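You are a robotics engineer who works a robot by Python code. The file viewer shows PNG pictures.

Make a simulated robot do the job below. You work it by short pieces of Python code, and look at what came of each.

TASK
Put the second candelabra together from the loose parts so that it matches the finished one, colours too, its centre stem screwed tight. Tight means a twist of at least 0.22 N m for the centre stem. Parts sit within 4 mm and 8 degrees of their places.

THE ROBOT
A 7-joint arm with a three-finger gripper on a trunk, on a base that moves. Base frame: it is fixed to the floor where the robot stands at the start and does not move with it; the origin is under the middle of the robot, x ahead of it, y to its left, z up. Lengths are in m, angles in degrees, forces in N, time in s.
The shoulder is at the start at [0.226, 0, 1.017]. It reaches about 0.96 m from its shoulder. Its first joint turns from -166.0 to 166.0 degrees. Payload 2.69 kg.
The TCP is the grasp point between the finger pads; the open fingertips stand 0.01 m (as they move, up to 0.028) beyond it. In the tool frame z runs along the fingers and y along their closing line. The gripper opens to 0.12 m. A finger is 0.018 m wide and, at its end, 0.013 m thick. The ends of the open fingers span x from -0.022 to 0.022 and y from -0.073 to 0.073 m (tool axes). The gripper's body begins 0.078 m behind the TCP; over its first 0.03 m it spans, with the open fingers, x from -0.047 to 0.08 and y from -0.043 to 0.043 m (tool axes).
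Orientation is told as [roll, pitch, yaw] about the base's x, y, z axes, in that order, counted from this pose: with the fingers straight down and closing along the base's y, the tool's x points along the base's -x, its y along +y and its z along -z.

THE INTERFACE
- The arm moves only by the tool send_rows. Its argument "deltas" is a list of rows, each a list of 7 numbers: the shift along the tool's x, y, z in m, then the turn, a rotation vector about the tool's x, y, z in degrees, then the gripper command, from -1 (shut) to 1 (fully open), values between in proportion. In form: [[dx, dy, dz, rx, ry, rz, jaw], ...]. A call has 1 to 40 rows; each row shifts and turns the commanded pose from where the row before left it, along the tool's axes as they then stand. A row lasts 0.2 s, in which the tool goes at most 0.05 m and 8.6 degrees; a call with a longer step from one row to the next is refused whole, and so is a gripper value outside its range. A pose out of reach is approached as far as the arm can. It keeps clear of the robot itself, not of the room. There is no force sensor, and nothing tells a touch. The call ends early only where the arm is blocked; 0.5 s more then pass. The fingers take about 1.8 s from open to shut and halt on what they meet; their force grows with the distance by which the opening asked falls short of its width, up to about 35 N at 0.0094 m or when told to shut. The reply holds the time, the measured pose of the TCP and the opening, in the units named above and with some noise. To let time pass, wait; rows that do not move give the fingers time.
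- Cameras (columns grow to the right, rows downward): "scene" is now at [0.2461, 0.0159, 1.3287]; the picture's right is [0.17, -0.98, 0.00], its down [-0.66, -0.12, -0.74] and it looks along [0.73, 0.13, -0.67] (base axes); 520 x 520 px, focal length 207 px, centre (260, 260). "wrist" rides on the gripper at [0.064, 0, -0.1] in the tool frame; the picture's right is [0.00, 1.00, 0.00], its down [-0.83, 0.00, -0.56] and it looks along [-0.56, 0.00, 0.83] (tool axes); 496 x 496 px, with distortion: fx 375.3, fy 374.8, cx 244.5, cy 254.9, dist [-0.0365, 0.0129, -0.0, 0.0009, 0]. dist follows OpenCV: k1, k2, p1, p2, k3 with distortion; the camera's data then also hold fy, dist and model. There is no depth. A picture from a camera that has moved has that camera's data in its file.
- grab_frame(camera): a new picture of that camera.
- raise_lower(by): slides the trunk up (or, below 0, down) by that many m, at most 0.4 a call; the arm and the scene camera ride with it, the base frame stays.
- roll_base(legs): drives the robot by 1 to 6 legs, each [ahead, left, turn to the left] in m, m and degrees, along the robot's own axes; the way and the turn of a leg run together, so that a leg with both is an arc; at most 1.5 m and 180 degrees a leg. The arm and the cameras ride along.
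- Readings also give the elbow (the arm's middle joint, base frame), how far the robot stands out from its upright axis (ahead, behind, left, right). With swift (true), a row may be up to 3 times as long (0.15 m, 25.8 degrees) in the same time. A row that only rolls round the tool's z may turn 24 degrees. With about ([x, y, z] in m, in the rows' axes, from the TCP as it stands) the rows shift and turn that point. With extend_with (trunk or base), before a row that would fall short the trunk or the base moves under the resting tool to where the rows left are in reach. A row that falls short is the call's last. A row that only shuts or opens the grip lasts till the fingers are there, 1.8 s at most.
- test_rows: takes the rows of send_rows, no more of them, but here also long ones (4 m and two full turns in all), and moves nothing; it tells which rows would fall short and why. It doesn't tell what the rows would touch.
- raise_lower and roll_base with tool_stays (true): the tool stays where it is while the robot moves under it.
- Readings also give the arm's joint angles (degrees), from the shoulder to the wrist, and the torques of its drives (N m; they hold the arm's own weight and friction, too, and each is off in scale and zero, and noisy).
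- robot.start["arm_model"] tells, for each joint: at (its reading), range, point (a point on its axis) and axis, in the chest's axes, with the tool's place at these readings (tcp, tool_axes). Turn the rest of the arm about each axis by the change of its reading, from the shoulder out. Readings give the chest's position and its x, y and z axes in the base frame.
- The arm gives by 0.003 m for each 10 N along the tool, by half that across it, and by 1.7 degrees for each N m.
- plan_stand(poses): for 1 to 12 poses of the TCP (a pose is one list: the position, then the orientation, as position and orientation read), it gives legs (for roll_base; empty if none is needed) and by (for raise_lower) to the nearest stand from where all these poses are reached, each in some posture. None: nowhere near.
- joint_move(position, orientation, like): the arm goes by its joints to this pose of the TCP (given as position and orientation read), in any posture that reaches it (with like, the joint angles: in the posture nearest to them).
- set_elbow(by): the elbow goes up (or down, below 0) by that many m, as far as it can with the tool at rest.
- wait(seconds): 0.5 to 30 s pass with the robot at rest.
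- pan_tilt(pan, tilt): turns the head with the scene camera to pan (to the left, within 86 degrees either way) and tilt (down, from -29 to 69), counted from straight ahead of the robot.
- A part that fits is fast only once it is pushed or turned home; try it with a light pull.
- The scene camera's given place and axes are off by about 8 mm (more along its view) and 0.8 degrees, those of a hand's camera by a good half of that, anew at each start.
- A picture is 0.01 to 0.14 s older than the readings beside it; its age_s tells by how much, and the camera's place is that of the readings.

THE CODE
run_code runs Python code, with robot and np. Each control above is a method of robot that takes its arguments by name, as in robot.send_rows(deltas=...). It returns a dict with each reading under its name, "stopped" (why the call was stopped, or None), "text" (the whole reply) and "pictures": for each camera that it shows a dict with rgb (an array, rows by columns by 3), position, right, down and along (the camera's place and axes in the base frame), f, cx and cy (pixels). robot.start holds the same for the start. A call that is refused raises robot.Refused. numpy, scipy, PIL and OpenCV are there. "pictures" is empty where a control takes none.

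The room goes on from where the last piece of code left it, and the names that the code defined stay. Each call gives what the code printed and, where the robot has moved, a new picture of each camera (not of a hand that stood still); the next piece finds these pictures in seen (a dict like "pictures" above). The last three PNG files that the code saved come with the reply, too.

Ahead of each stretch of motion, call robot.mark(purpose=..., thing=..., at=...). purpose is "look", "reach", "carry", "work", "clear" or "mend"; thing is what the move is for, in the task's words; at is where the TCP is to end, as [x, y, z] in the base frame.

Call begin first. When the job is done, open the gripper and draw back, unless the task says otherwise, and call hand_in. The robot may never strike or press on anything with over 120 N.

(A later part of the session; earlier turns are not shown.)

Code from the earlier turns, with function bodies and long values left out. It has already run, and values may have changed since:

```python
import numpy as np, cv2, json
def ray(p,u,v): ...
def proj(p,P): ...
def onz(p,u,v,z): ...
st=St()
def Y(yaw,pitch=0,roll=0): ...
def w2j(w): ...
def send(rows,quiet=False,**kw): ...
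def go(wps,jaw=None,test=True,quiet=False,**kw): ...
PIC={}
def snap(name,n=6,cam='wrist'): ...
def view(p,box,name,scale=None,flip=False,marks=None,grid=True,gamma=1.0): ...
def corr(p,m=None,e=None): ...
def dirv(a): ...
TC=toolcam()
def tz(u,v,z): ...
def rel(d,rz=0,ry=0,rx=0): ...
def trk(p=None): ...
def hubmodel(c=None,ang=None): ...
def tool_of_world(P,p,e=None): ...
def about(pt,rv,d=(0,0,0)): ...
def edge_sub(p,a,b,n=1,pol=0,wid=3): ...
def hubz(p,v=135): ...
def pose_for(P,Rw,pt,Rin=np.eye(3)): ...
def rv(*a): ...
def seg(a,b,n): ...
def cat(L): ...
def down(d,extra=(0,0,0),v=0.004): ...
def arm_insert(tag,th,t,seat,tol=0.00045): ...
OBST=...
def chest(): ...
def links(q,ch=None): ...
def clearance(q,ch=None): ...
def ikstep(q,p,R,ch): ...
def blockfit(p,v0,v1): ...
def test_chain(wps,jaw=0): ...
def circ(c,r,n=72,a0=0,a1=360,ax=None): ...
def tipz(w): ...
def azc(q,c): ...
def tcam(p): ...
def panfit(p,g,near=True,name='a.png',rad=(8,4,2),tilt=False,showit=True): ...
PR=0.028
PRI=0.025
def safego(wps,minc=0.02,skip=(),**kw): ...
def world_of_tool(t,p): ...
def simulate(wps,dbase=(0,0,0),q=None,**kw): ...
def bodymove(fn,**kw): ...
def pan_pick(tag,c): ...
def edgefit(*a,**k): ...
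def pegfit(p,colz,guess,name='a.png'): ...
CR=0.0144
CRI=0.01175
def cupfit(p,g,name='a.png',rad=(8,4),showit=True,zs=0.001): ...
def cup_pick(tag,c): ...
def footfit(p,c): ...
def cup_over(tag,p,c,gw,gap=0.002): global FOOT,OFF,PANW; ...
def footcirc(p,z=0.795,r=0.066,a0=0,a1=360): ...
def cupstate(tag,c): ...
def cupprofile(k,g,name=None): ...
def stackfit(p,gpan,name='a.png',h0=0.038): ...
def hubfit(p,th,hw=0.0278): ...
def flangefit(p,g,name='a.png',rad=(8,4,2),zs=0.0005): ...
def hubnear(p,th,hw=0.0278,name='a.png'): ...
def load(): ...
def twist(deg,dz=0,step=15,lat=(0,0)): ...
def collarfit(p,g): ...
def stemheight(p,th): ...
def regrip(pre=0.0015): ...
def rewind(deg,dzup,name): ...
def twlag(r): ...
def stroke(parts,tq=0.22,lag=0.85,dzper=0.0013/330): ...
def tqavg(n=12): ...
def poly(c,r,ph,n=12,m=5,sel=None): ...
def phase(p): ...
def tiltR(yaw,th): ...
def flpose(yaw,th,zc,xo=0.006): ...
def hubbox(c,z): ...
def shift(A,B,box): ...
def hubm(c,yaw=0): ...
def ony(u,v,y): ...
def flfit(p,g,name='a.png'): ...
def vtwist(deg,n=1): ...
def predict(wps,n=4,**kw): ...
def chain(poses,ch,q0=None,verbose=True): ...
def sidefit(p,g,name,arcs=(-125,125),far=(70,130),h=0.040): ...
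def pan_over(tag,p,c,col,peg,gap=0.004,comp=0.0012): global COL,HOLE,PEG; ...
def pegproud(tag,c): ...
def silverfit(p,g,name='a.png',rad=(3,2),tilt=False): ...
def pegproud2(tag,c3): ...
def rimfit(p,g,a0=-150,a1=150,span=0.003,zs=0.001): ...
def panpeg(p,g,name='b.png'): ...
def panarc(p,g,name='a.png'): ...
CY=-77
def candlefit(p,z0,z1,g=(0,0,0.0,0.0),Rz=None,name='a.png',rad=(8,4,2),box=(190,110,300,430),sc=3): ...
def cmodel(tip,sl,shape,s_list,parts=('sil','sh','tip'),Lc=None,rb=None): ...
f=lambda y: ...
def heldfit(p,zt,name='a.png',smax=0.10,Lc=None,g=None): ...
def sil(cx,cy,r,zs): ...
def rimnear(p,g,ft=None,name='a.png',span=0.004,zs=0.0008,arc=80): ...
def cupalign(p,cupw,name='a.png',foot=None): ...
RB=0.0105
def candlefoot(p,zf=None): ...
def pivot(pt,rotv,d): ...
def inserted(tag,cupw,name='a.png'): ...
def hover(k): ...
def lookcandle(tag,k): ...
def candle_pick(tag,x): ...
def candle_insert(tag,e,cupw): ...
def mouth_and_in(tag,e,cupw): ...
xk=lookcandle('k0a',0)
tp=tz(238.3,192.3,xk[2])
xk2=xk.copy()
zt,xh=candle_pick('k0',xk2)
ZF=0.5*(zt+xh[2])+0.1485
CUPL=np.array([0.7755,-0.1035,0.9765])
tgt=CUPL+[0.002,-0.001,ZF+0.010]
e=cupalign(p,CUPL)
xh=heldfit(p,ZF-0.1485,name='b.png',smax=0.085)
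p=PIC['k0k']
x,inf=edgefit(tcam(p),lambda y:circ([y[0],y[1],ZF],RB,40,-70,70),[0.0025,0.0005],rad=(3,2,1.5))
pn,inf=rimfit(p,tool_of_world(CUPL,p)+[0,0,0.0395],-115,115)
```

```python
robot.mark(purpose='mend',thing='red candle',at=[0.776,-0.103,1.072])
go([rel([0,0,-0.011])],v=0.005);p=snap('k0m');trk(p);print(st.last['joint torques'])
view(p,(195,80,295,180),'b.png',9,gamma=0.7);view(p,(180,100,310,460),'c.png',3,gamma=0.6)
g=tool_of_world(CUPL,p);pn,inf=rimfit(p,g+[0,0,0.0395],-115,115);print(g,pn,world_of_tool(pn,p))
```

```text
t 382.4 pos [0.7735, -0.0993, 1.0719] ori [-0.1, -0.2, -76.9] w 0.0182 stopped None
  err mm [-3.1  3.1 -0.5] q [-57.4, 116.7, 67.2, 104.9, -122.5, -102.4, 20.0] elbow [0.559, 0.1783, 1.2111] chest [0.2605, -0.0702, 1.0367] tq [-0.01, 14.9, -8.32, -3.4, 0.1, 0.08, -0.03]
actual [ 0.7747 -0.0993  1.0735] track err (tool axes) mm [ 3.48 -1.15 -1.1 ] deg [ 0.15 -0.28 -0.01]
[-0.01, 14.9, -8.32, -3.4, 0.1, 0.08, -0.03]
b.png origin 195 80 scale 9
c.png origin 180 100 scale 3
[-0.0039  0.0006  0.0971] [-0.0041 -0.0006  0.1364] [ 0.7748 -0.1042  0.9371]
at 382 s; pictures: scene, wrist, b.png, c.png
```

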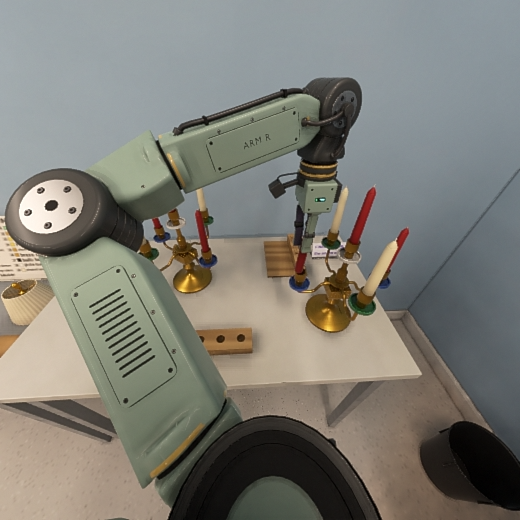

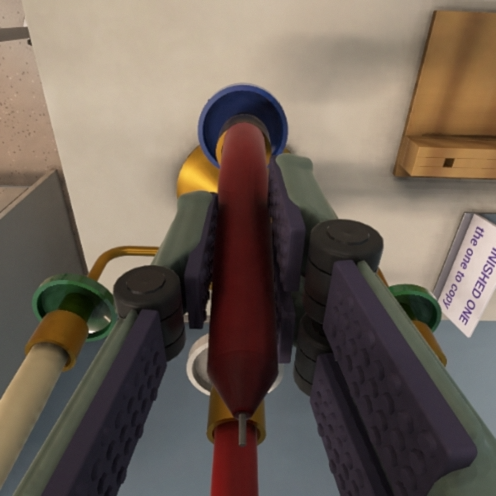

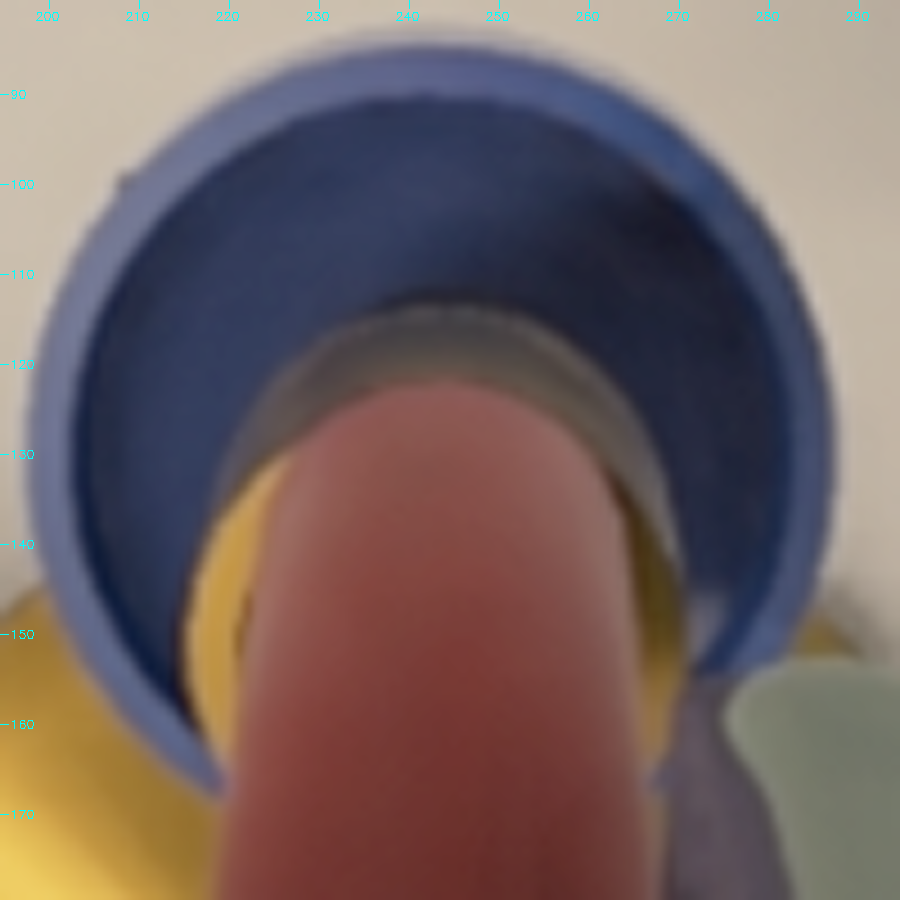

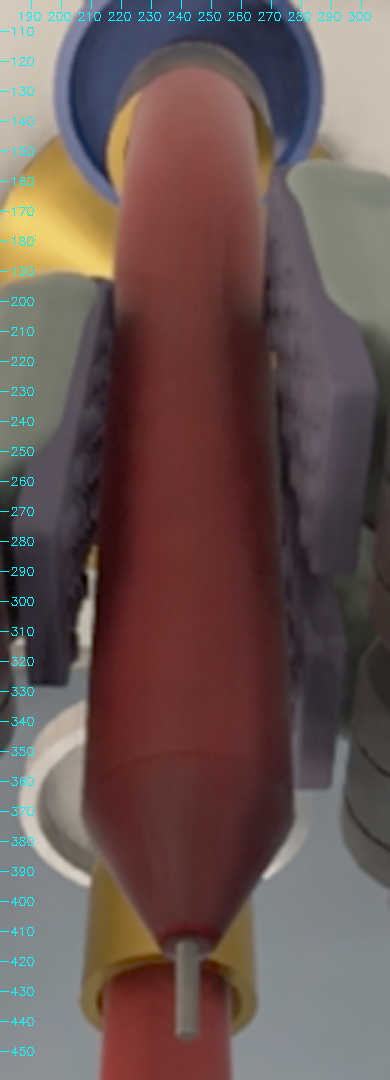

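```python
q=tcam(p);ft,inf=edgefit(q,lambda y:circ([y[0],y[1],ZF],RB,40,-70,70),[0.0035,0],rad=(3,2,1.5));print('foot',ft,inf['inl'])
xh=heldfit(p,ZF-0.1485,name='c.png',smax=0.05,g=[-0.0037,0,ZF-0.1485,0.0048,0])
FOOTC=np.r_[ft,ZF];tl=(FOOTC[:2]-xh[:2])/0.1485;print('lean deg',np.degrees(tl))
cupx=np.array([pn[0]+0.001,pn[1]+0.001,0.097]);d=cupx-FOOTC;print(d)
p1,R1=pivot(FOOTC,[np.degrees(tl[1])-0.15,-np.degrees(tl[0])+0.3+0.5,0],[d[0],d[1],0])
go([(p1,R1)],v=0.004,w=1.5);p=snap('k0o');trk(p)
ft,inf=edgefit(tcam(p),lambda y:circ([y[0],y[1],ZF],RB,40,-70,70),FOOTC[:2],rad=(2,1.5));print('foot',ft,inf['inl']);FOOTC=np.r_[ft,ZF]
def cupalign2(p,cupw,name='a.png'):
    # general: work in the world frame, so a leaning hand does not matter
    q=corr(p);az=azc(q,cupw);best=None
    pn,inf=edgefit(q,lambda y:cat([circ(y,PR,60,az-115,az+115),circ(y,PRI,60,az-115,az+115)]),np.r_[cupw[:2],cupw[2]-0.0395],rad=(4,2.5,1.5),prior=lambda y:[(y[2]-cupw[2]+0.0395)/0.001]);print('pan',pn,inf['inl'],round(inf['med'],2))
    z=0.5*(pn[2]+0.0395+cupw[2])
    for dx in(-0.002,0,0.002):
        for dy in(-0.002,0,0.002):
            x,inf=edgefit(q,lambda y:cat([circ([y[0],y[1],z],CR,40,az-80,az+80),circ([y[0],y[1],z],CRI,24,az-60,az+60)]),pn[:2]+[dx,dy],rad=(2.5,1.5));sc=inf['inl']/(0.25+inf['med'])
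            if best is None or sc>best[0]: best=(sc,x,inf)
    _,x,inf=best;cw=np.r_[x,z];fw=world_of_tool(FOOTC,p);print('cup',cw,inf['inl'],'cup - foot, world mm',((cw-fw)*1e3).round(2),'tool',((tool_of_world(cw,p)-FOOTC)*1e3).round(2))
    view(p,(195,80,295,180),name,9,gamma=0.7,marks=[(inf['uv'][::2],(255,0,0)),(proj(TC,circ(FOOTC,RB,14,-70,70)[0]),(0,0,255))]);return cw-fw
ew=cupalign2(p,np.array([0.7752,-0.1038,0.9764]))
```

```text
foot [0.003 0.   ] 35
tip [ -3.4   0.1 -56.7] tilt deg [9.03 0.73] 51 49 0.16
c.png origin 180 100 scale 3
lean deg [ 2.4754 -0.0535]
[-0.0061  0.0004  0.0047]
t 383.3 pos [0.7745, -0.1033, 1.074] ori [-0.2, -1.8, -77.0] w 0.0182 stopped None
  err mm [-2.9  2.5  1.5] q [-57.4, 116.0, 66.7, 104.8, -122.7, -101.7, 19.8] elbow [0.5605, 0.1757, 1.2081] chest [0.2604, -0.0702, 1.0367] tq [-0.1, 14.17, -8.36, -3.51, -0.01, 0.1, 0.0]
actual [ 0.776  -0.1027  1.0736] track err (tool axes) mm [ 3.31 -0.73 -1.18] deg [ 0.51 -0.2  -0.09]
foot [0.0031 0.    ] 40
pan [ 0.7751 -0.1037  0.9364] 120 0.09
cup [ 0.7756 -0.1023  0.9761] 56 cup - foot, world mm [ 0.11  0.44 -5.06] tool [0.57 0.24 5.04]
a.png origin 195 80 scale 9
at 383 s; pictures: scene, wrist, c.png, a.png
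```

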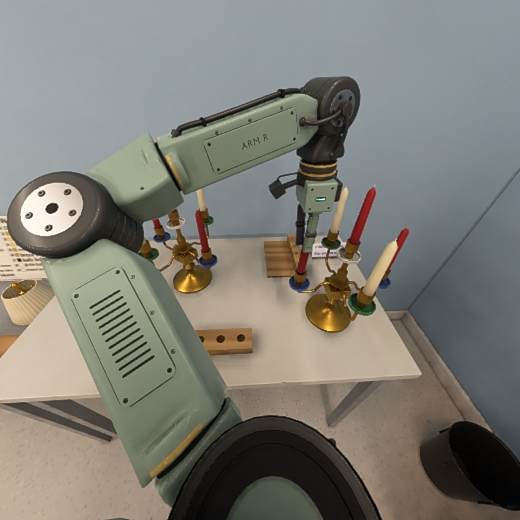

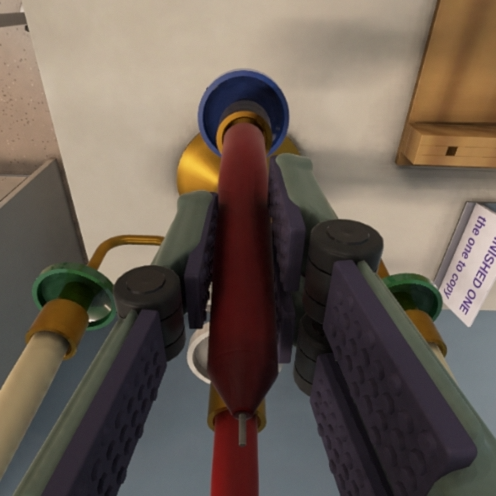

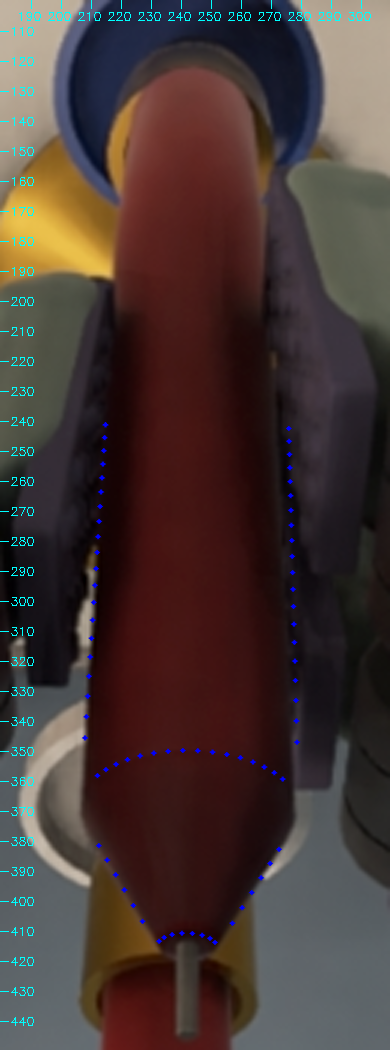

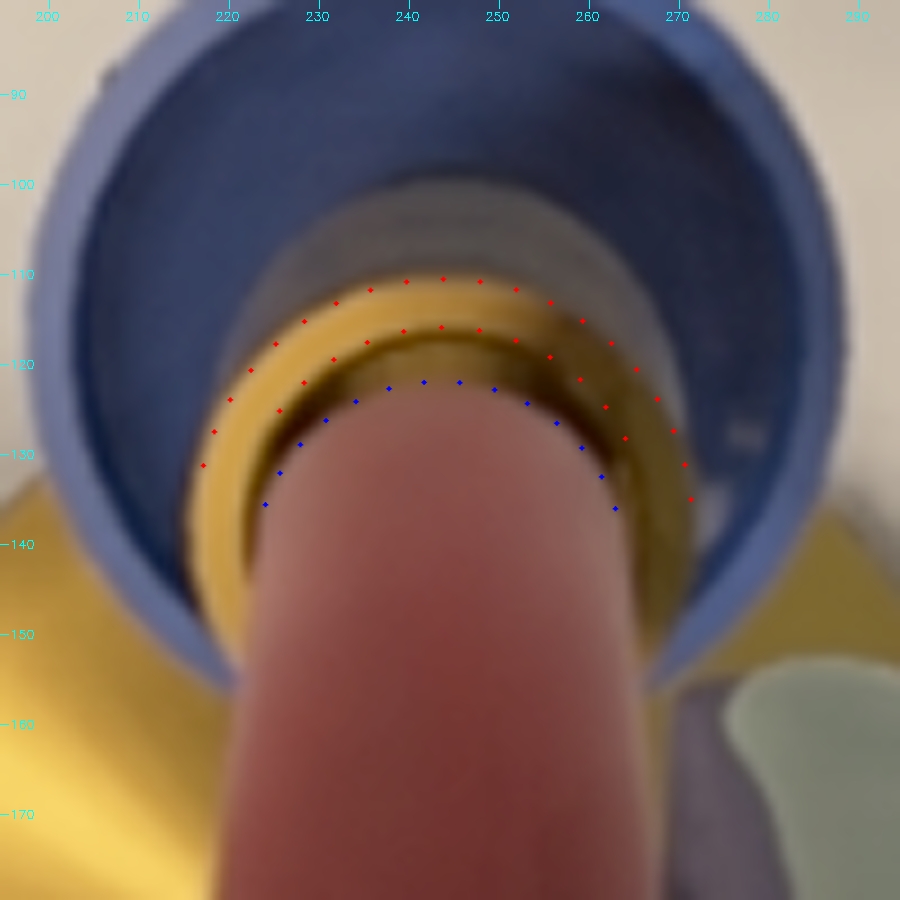

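```python
robot.mark(purpose='carry',thing='red candle',at=[0.7755,-0.1035,1.047])
go([(st.p+[0.0001,0,-0.0075],None)],v=0.003);p=snap('k0p');trk(p);print(st.last['joint torques'])
ew=cupalign2(p,np.array([0.7752,-0.1038,0.9764]));print(heldfit(p,ZF-0.1485,name='c.png',smax=0.05,g=[-0.0034,0,ZF-0.1485,0.0043,0])[:3])
```

```text
t 384.4 pos [0.7741, -0.1034, 1.0651] ori [-0.1, -1.9, -77.0] w 0.0182 stopped None
  err mm [-3.4  2.4  0.1] q [-57.6, 115.3, 67.1, 105.8, -122.1, -101.1, 19.4] elbow [0.5622, 0.1795, 1.2031] chest [0.2604, -0.0702, 1.0368] tq [0.17, 14.11, -7.73, -3.38, 0.05, 0.02, 0.06]
actual [ 0.7758 -0.1028  1.0663] track err (tool axes) mm [ 3.21 -1.04 -1.46] deg [ 0.4  -0.18 -0.05]
[0.17, 14.11, -7.73, -3.38, 0.05, 0.02, 0.06]
pan [ 0.7753 -0.1036  0.9369] 120 0.11
cup [ 0.7757 -0.1022  0.9764] 61 cup - foot, world mm [0.24 0.64 2.44] tool [ 0.49  0.37 -2.45]
a.png origin 195 80 scale 9
tip [ -3.5   0.1 -56.6] tilt deg [8.98 0.71] 47 44 0.2
c.png origin 180 100 scale 3
[-0.0035  0.0001 -0.0566]
at 384 s; pictures: scene, wrist, a.png, c.png
```

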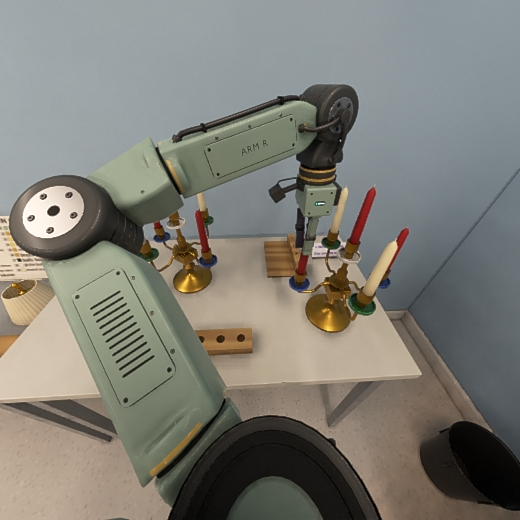

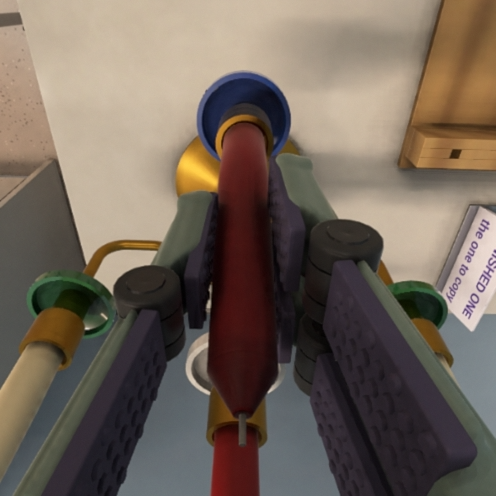

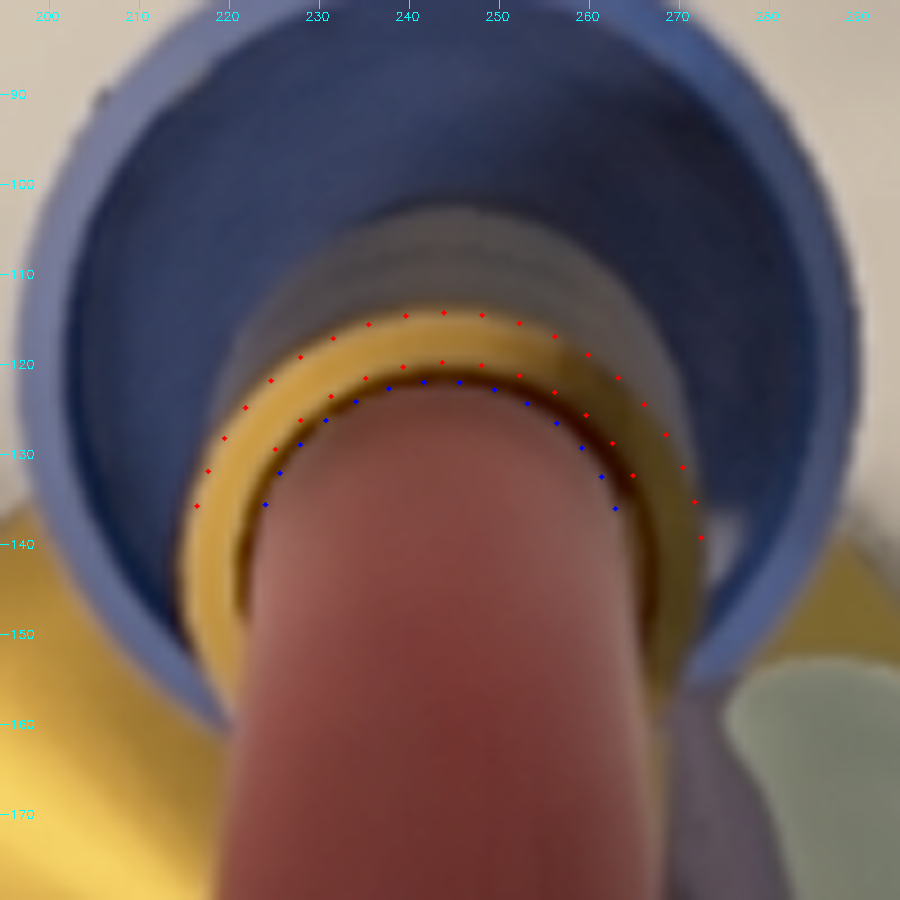

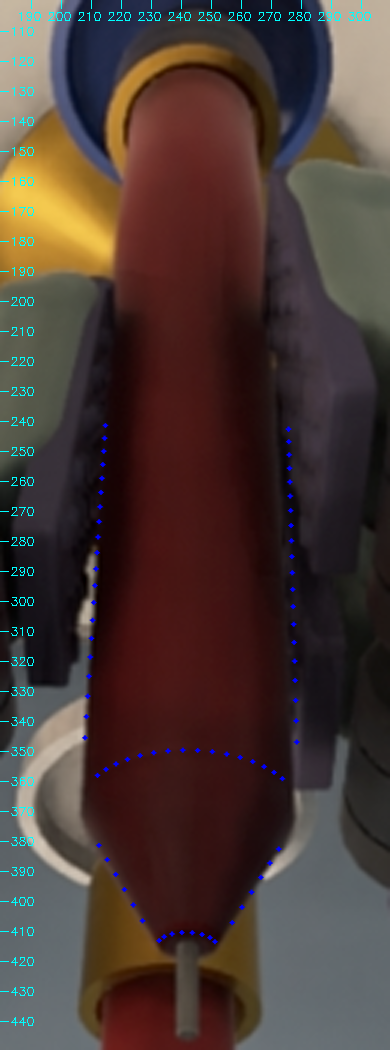

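```python
go([(st.p+[0.0002,0.0002,-0.0205],None)],v=0.004);p=snap('k0q');trk(p);print(st.last['joint torques'])
ew=cupalign2(p,np.array([0.7752,-0.1038,0.9764]));xh=heldfit(p,ZF-0.1485,name='c.png',smax=0.05,g=[-0.0034,0,ZF-0.1485,0.0043,0]);print(world_of_tool(xh[:3],p))
```

```text
t 386.1 pos [0.7741, -0.1025, 1.0472] ori [0.0, -2.1, -76.9] w 0.0182 stopped None
  err mm [-3.6  3.1  2.7] q [-58.1, 114.4, 68.6, 107.9, -121.0, -99.0, 19.1] elbow [0.5577, 0.185, 1.1973] chest [0.2604, -0.0704, 1.0346] tq [0.55, 14.32, -6.48, -2.88, -0.06, -0.16, 0.05]
actual [ 0.7747 -0.1034  1.0463] track err (tool axes) mm [ 2.74 -2.43 -1.87] deg [ 0.28 -0.37 -0.03]
[0.55, 14.32, -6.48, -2.88, -0.06, -0.16, 0.05]
pan [ 0.7745 -0.104   0.9359] 118 0.09
cup [ 0.7749 -0.1028  0.9759] 60 cup - foot, world mm [ 0.27  0.77 22.  ] tool [ -0.09   0.4  -22.01]
a.png origin 195 80 scale 9
tip [ -3.3   0.1 -56.8] tilt deg [8.56 0.81] 48 44 0.18
c.png origin 180 100 scale 3
[ 0.7752 -0.1046  1.1032]
at 386 s; pictures: scene, wrist, a.png, c.png
```

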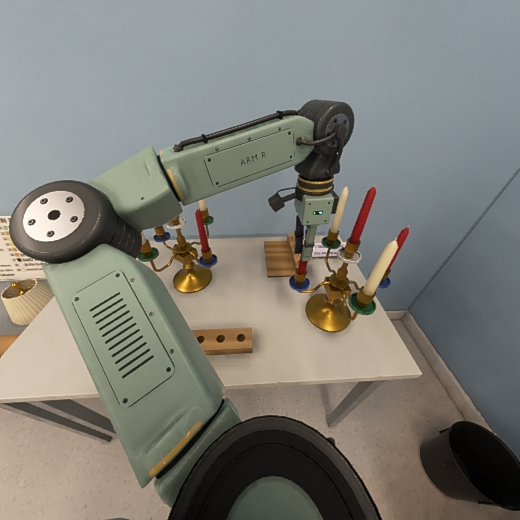

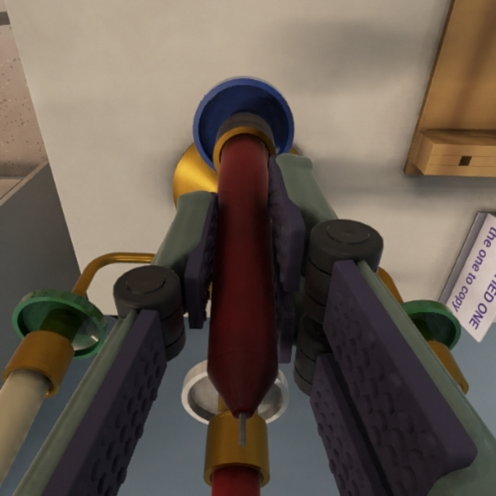

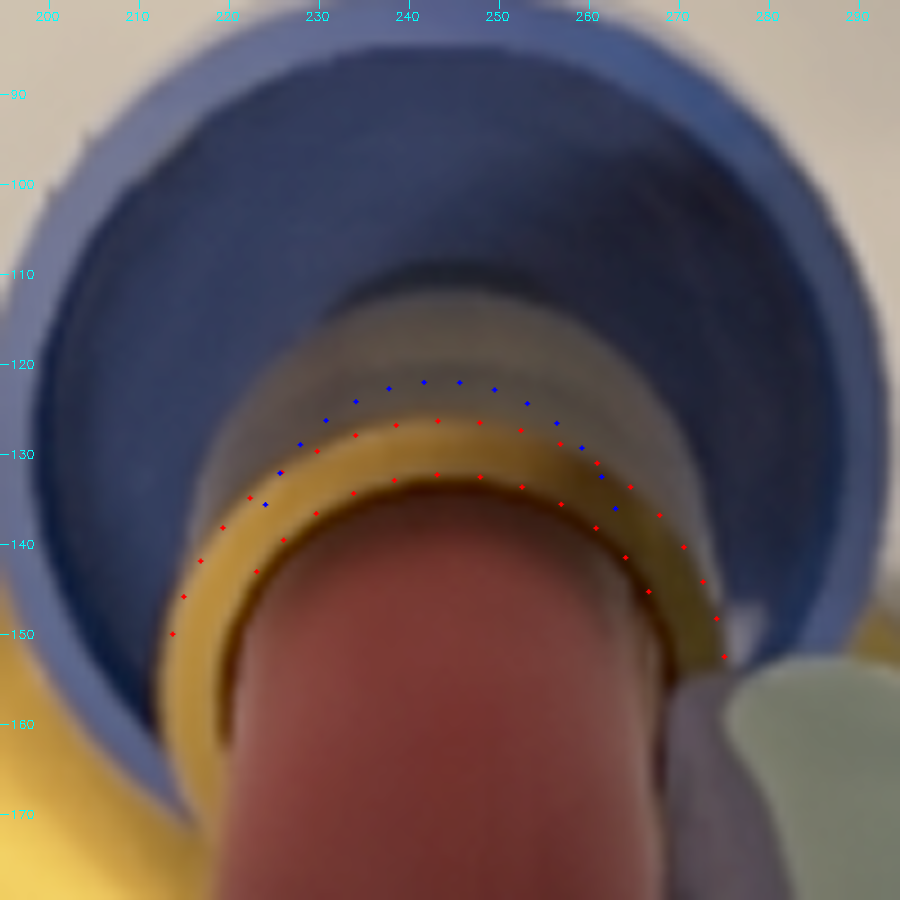

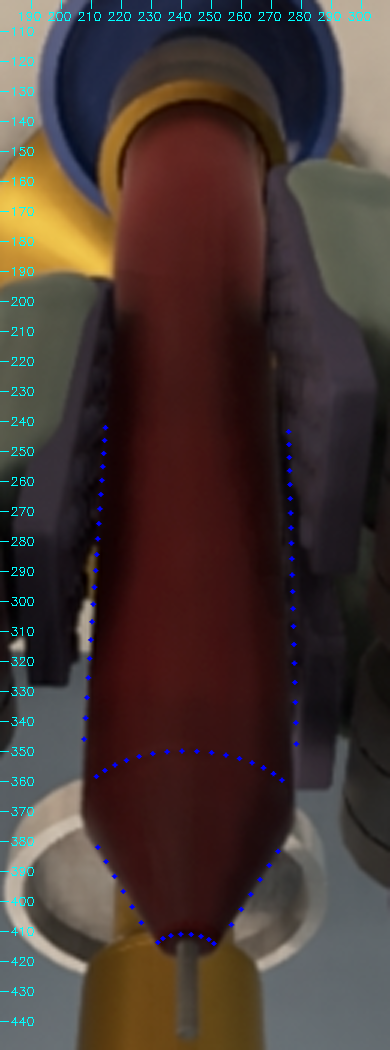

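```python
robot.mark(purpose='clear',thing='red candle',at=[0.65,0.07,1.08])
send([[0,0,0,0,0,0,w2j(0.038)]],quiet=True)
p=snap('k0n');xh=heldfit(p,-0.0575,smax=0.085,name='b.png',g=[-0.003,0,-0.0575,0.003,0]);print('tip',world_of_tool(xh[:3],p))
OBST['leftcandle']=(CUPL[:2],0.79,1.11,0.012);OBST.pop('cand0')
safego([(st.p+0.09*dirv(103)+[0,0,0.005],Y(CY),0.03),([0.65,0.07,1.08],Y(-66))],jaw=1.0,jawspan=(0.55,1),skip=('hand',),blend=0.025,minc=0.01)
p=snap('end',n=12);s=snap('send',n=20,cam='scene');view(s,(290,170,430,345),'a.png',6,gamma=0.8);view(s,(105,150,245,305),'c.png',6,gamma=0.8)
```

```text
tip [  0.9  -0.1 -60.4] tilt deg [-0.02  0.01] 50 48 0.18
b.png origin 180 100 scale 3
tip [ 0.774  -0.1008  1.105 ]
pred q [ -91.  109.   53.  119. -127. -110.   25.] elbow [0.381 0.264 1.171] clear [((0.062, 0), ('wrist', 'centrecandle')), ((0.082, 0), ('fore', 'centrecandle')), ((0.096, 0), ('wrist', 'leftcandle'))]
t 389.1 pos [0.6498, 0.0724, 1.0798] ori [-0.2, -0.3, -65.8] w 0.1203 stopped None
  err mm [-0.2  2.4 -0.2] q [-94.3, 111.1, 54.1, 118.9, -127.8, -107.7, 27.8] elbow [0.3651, 0.2594, 1.1844] chest [0.2609, -0.0704, 1.0349] tq [0.85, 13.02, -7.04, -3.41, 0.0, -0.15, -0.02]
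a.png origin 290 170 scale 6
c.png origin 105 150 scale 6
at 389 s; pictures: scene, wrist, b.png, a.png, c.png
```

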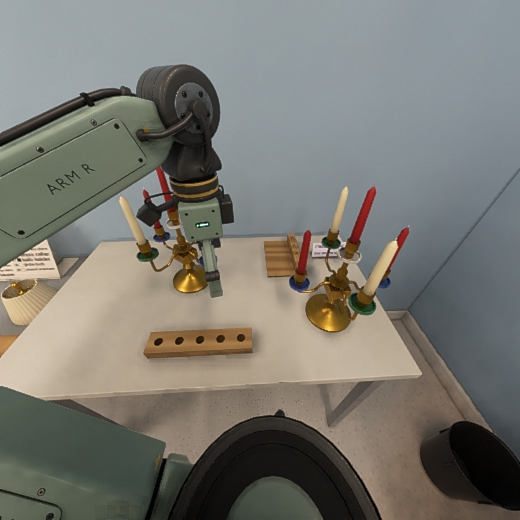

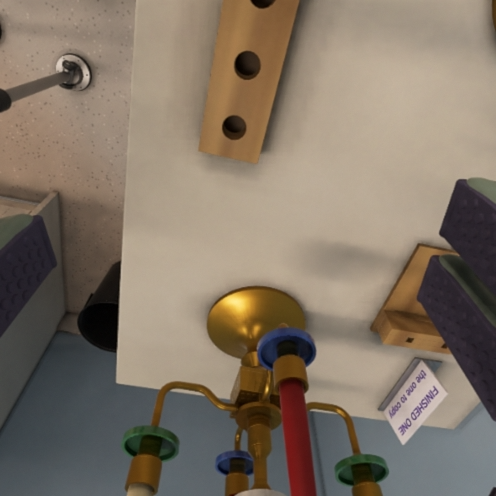

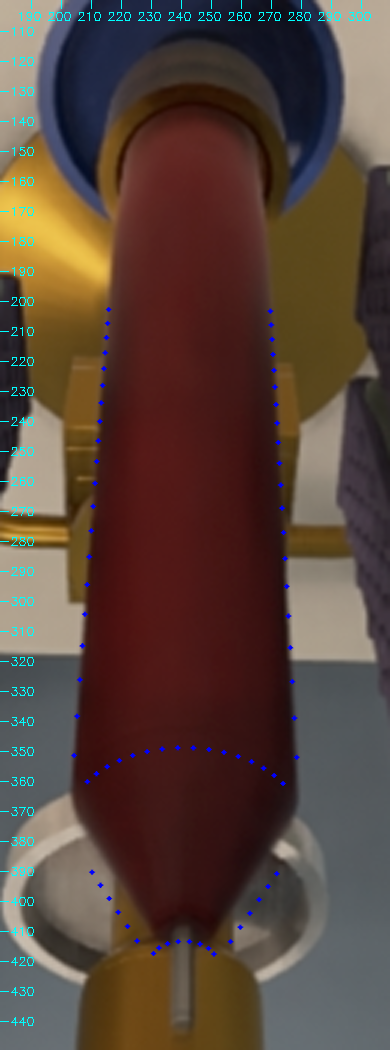

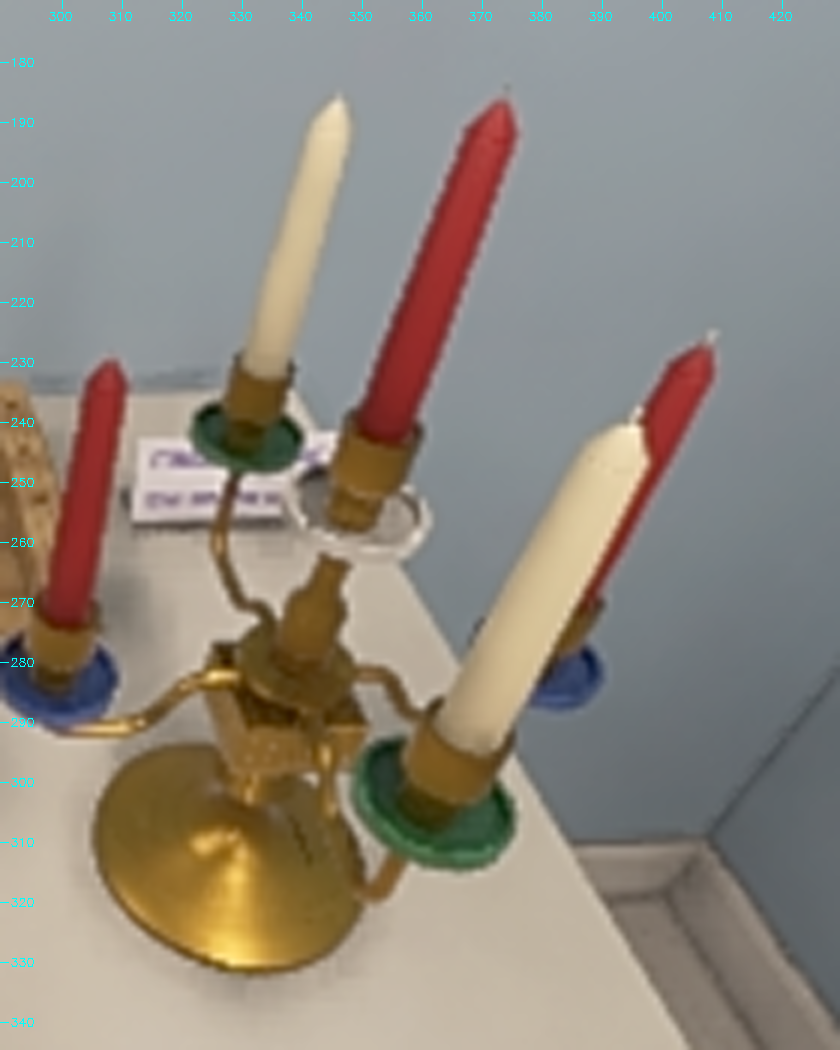

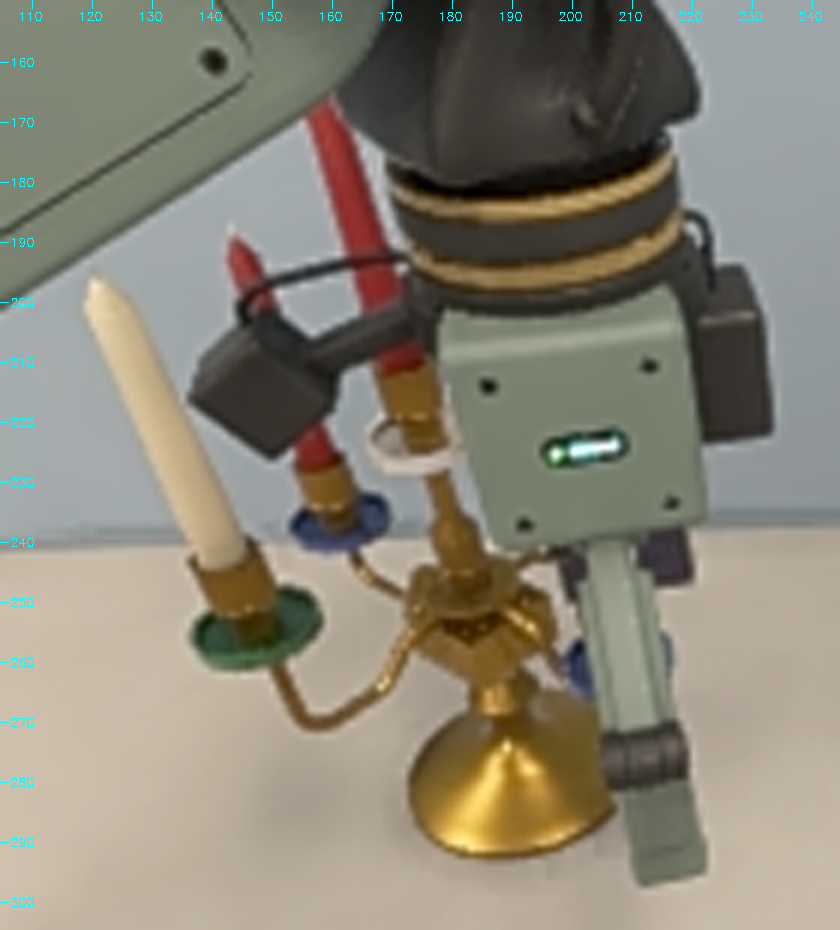

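```python
p=PIC['end'];q=corr(p);view(p,(110,315,400,496),'c.png',4,gamma=0.7)
for nm,(u,v,z) in dict(left=(287,351,0.9365),front=(151,445,0.984),back=(362,471,0.984)).items():
    print(nm);x=sidefit(p,onz(q,u,v,z),'a.png' if nm=='left' else 'b.png',h=0.038)
s=PIC['send']
# candle tips by scene camera: height of tip on the vertical through each cup, mine and the model
def tipz(s,uvt,uvp,zp):
    P=onz(s,*uvp,zp);o,r=ray(s,*uvt);A=np.c_[r[:2]];t=(r[:2]@(P[:2]-o[:2]))/(r[:2]@r[:2]);X=o+r*t
    return round((X[2]-zp)*1e3,1),round(np.linalg.norm(X[:2]-P[:2])*1e3,1)
print('mine back',tipz(s,(345.8,185.8),(331,242),0.984),'centre',tipz(s,(373.8,186),(349.3,254),1.031),'left',tipz(s,(308.3,229.5),(299.5,282.3),0.9365))
print('model FL',tipz(s,(120.8,195.8),(147.5,253.7),0.984),'BL',tipz(s,(143.8,189.2),(161.5,236),0.9365))
for nm,box in dict(modelFL=(112,192,140,235),modelbase=(170,272,203,295),stand=(262,236,292,280),corner=(405,365,430,385),blockL=(140,340,152,362)).items(): print(nm,shift(PIC['sM'],s,box))
```

```text
c.png origin 110 315 scale 4
left
pan [ 0.7771 -0.1056  0.9357] 65 65
{'foot': (np.float64(-8.7), 19), 'shoulder': (np.float64(13.5), 17), 'top inner near': (np.float64(35.9), 18), 'top side+': (np.float64(41.3), 7), 'top side-': (np.float64(39.8), 17), 'pan bottom': (np.float64(-7.6), 20)}
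a.png origin 247 316 scale 8
front
pan [ 0.6943 -0.2423  0.9793] 44 36
{'foot': (np.float64(-7.2), 18), 'shoulder': (np.float64(15.5), 19), 'top inner near': (np.float64(39.6), 9), 'top side+': (np.float64(35.4), 5), 'top side-': (np.float64(38.2), 9), 'pan bottom': (np.float64(-5.9), 20)}
b.png origin 113 415 scale 8
back
pan [ 0.9078 -0.1869  0.9839] 46 29
numpy/_core/fromnumeric.py:3860: RuntimeWarning: Mean of empty slice.
  return _methods._mean(a, axis=axis, dtype=dtype,
numpy/_core/_methods.py:144: RuntimeWarning: invalid value encountered in scalar divide
  ret = ret.dtype.type(ret / rcount)
{'foot': (np.float64(-5.3), 18), 'shoulder': (np.float64(15.9), 19), 'top inner near': (np.float64(38.0), 0), 'top side+': (np.float64(38.0), 0), 'top side-': (np.float64(38.0), 0), 'pan bottom': (np.float64(-4.9), 20)}
b.png origin 326 443 scale 8
mine back (np.float64(165.9), np.float64(2.8)) centre (np.float64(163.2), np.float64(1.9)) left (np.float64(165.9), np.float64(2.5))
model FL (np.float64(165.2), np.float64(1.5)) BL (np.float64(164.0), np.float64(1.1))
modelFL (0.174, np.float32(0.23), np.float32(5.87))
modelbase (0.966, np.float32(-0.13), np.float32(0.01))
stand (0.959, np.float32(-0.38), np.float32(-0.07))
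corner (0.997, np.float32(0.11), np.float32(0.02))
blockL (0.895, np.float32(0.18), np.float32(0.37))
at 389 s; pictures: c.png, a.png, b.png
```

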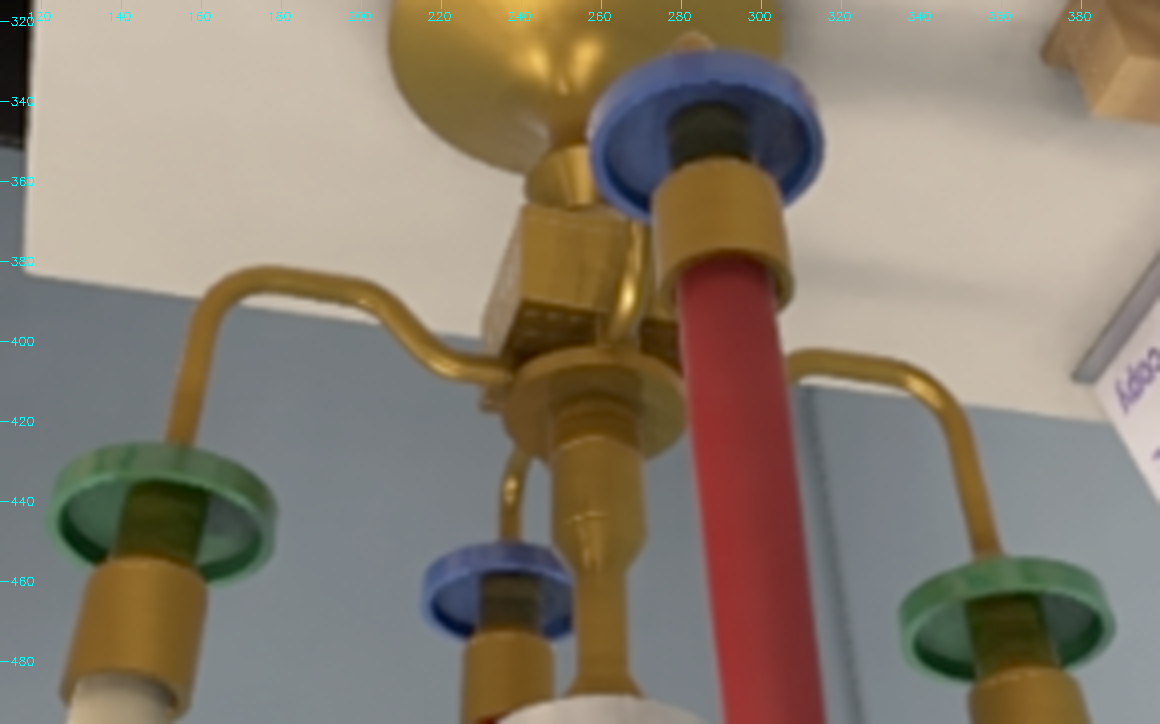

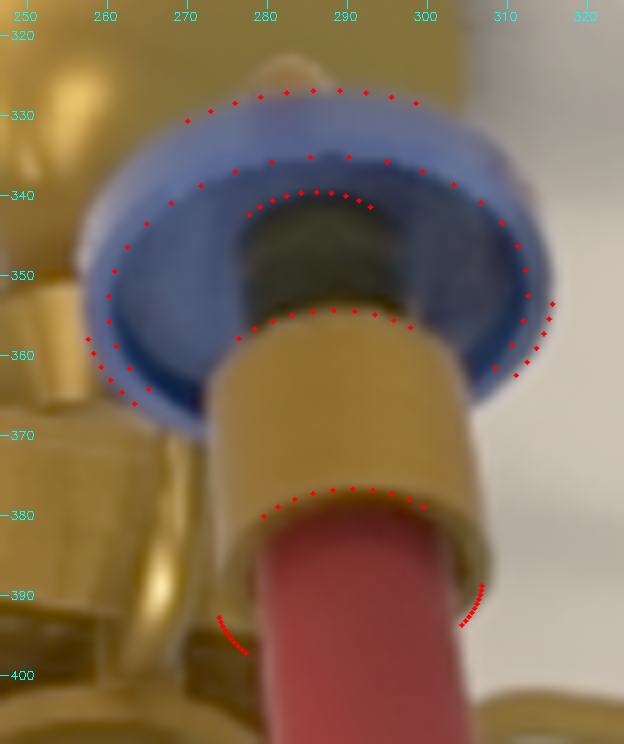

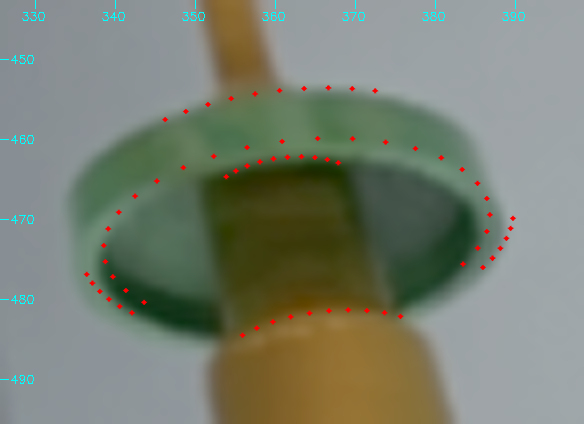

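Request:
hand_in()

```text
Handed in.
```

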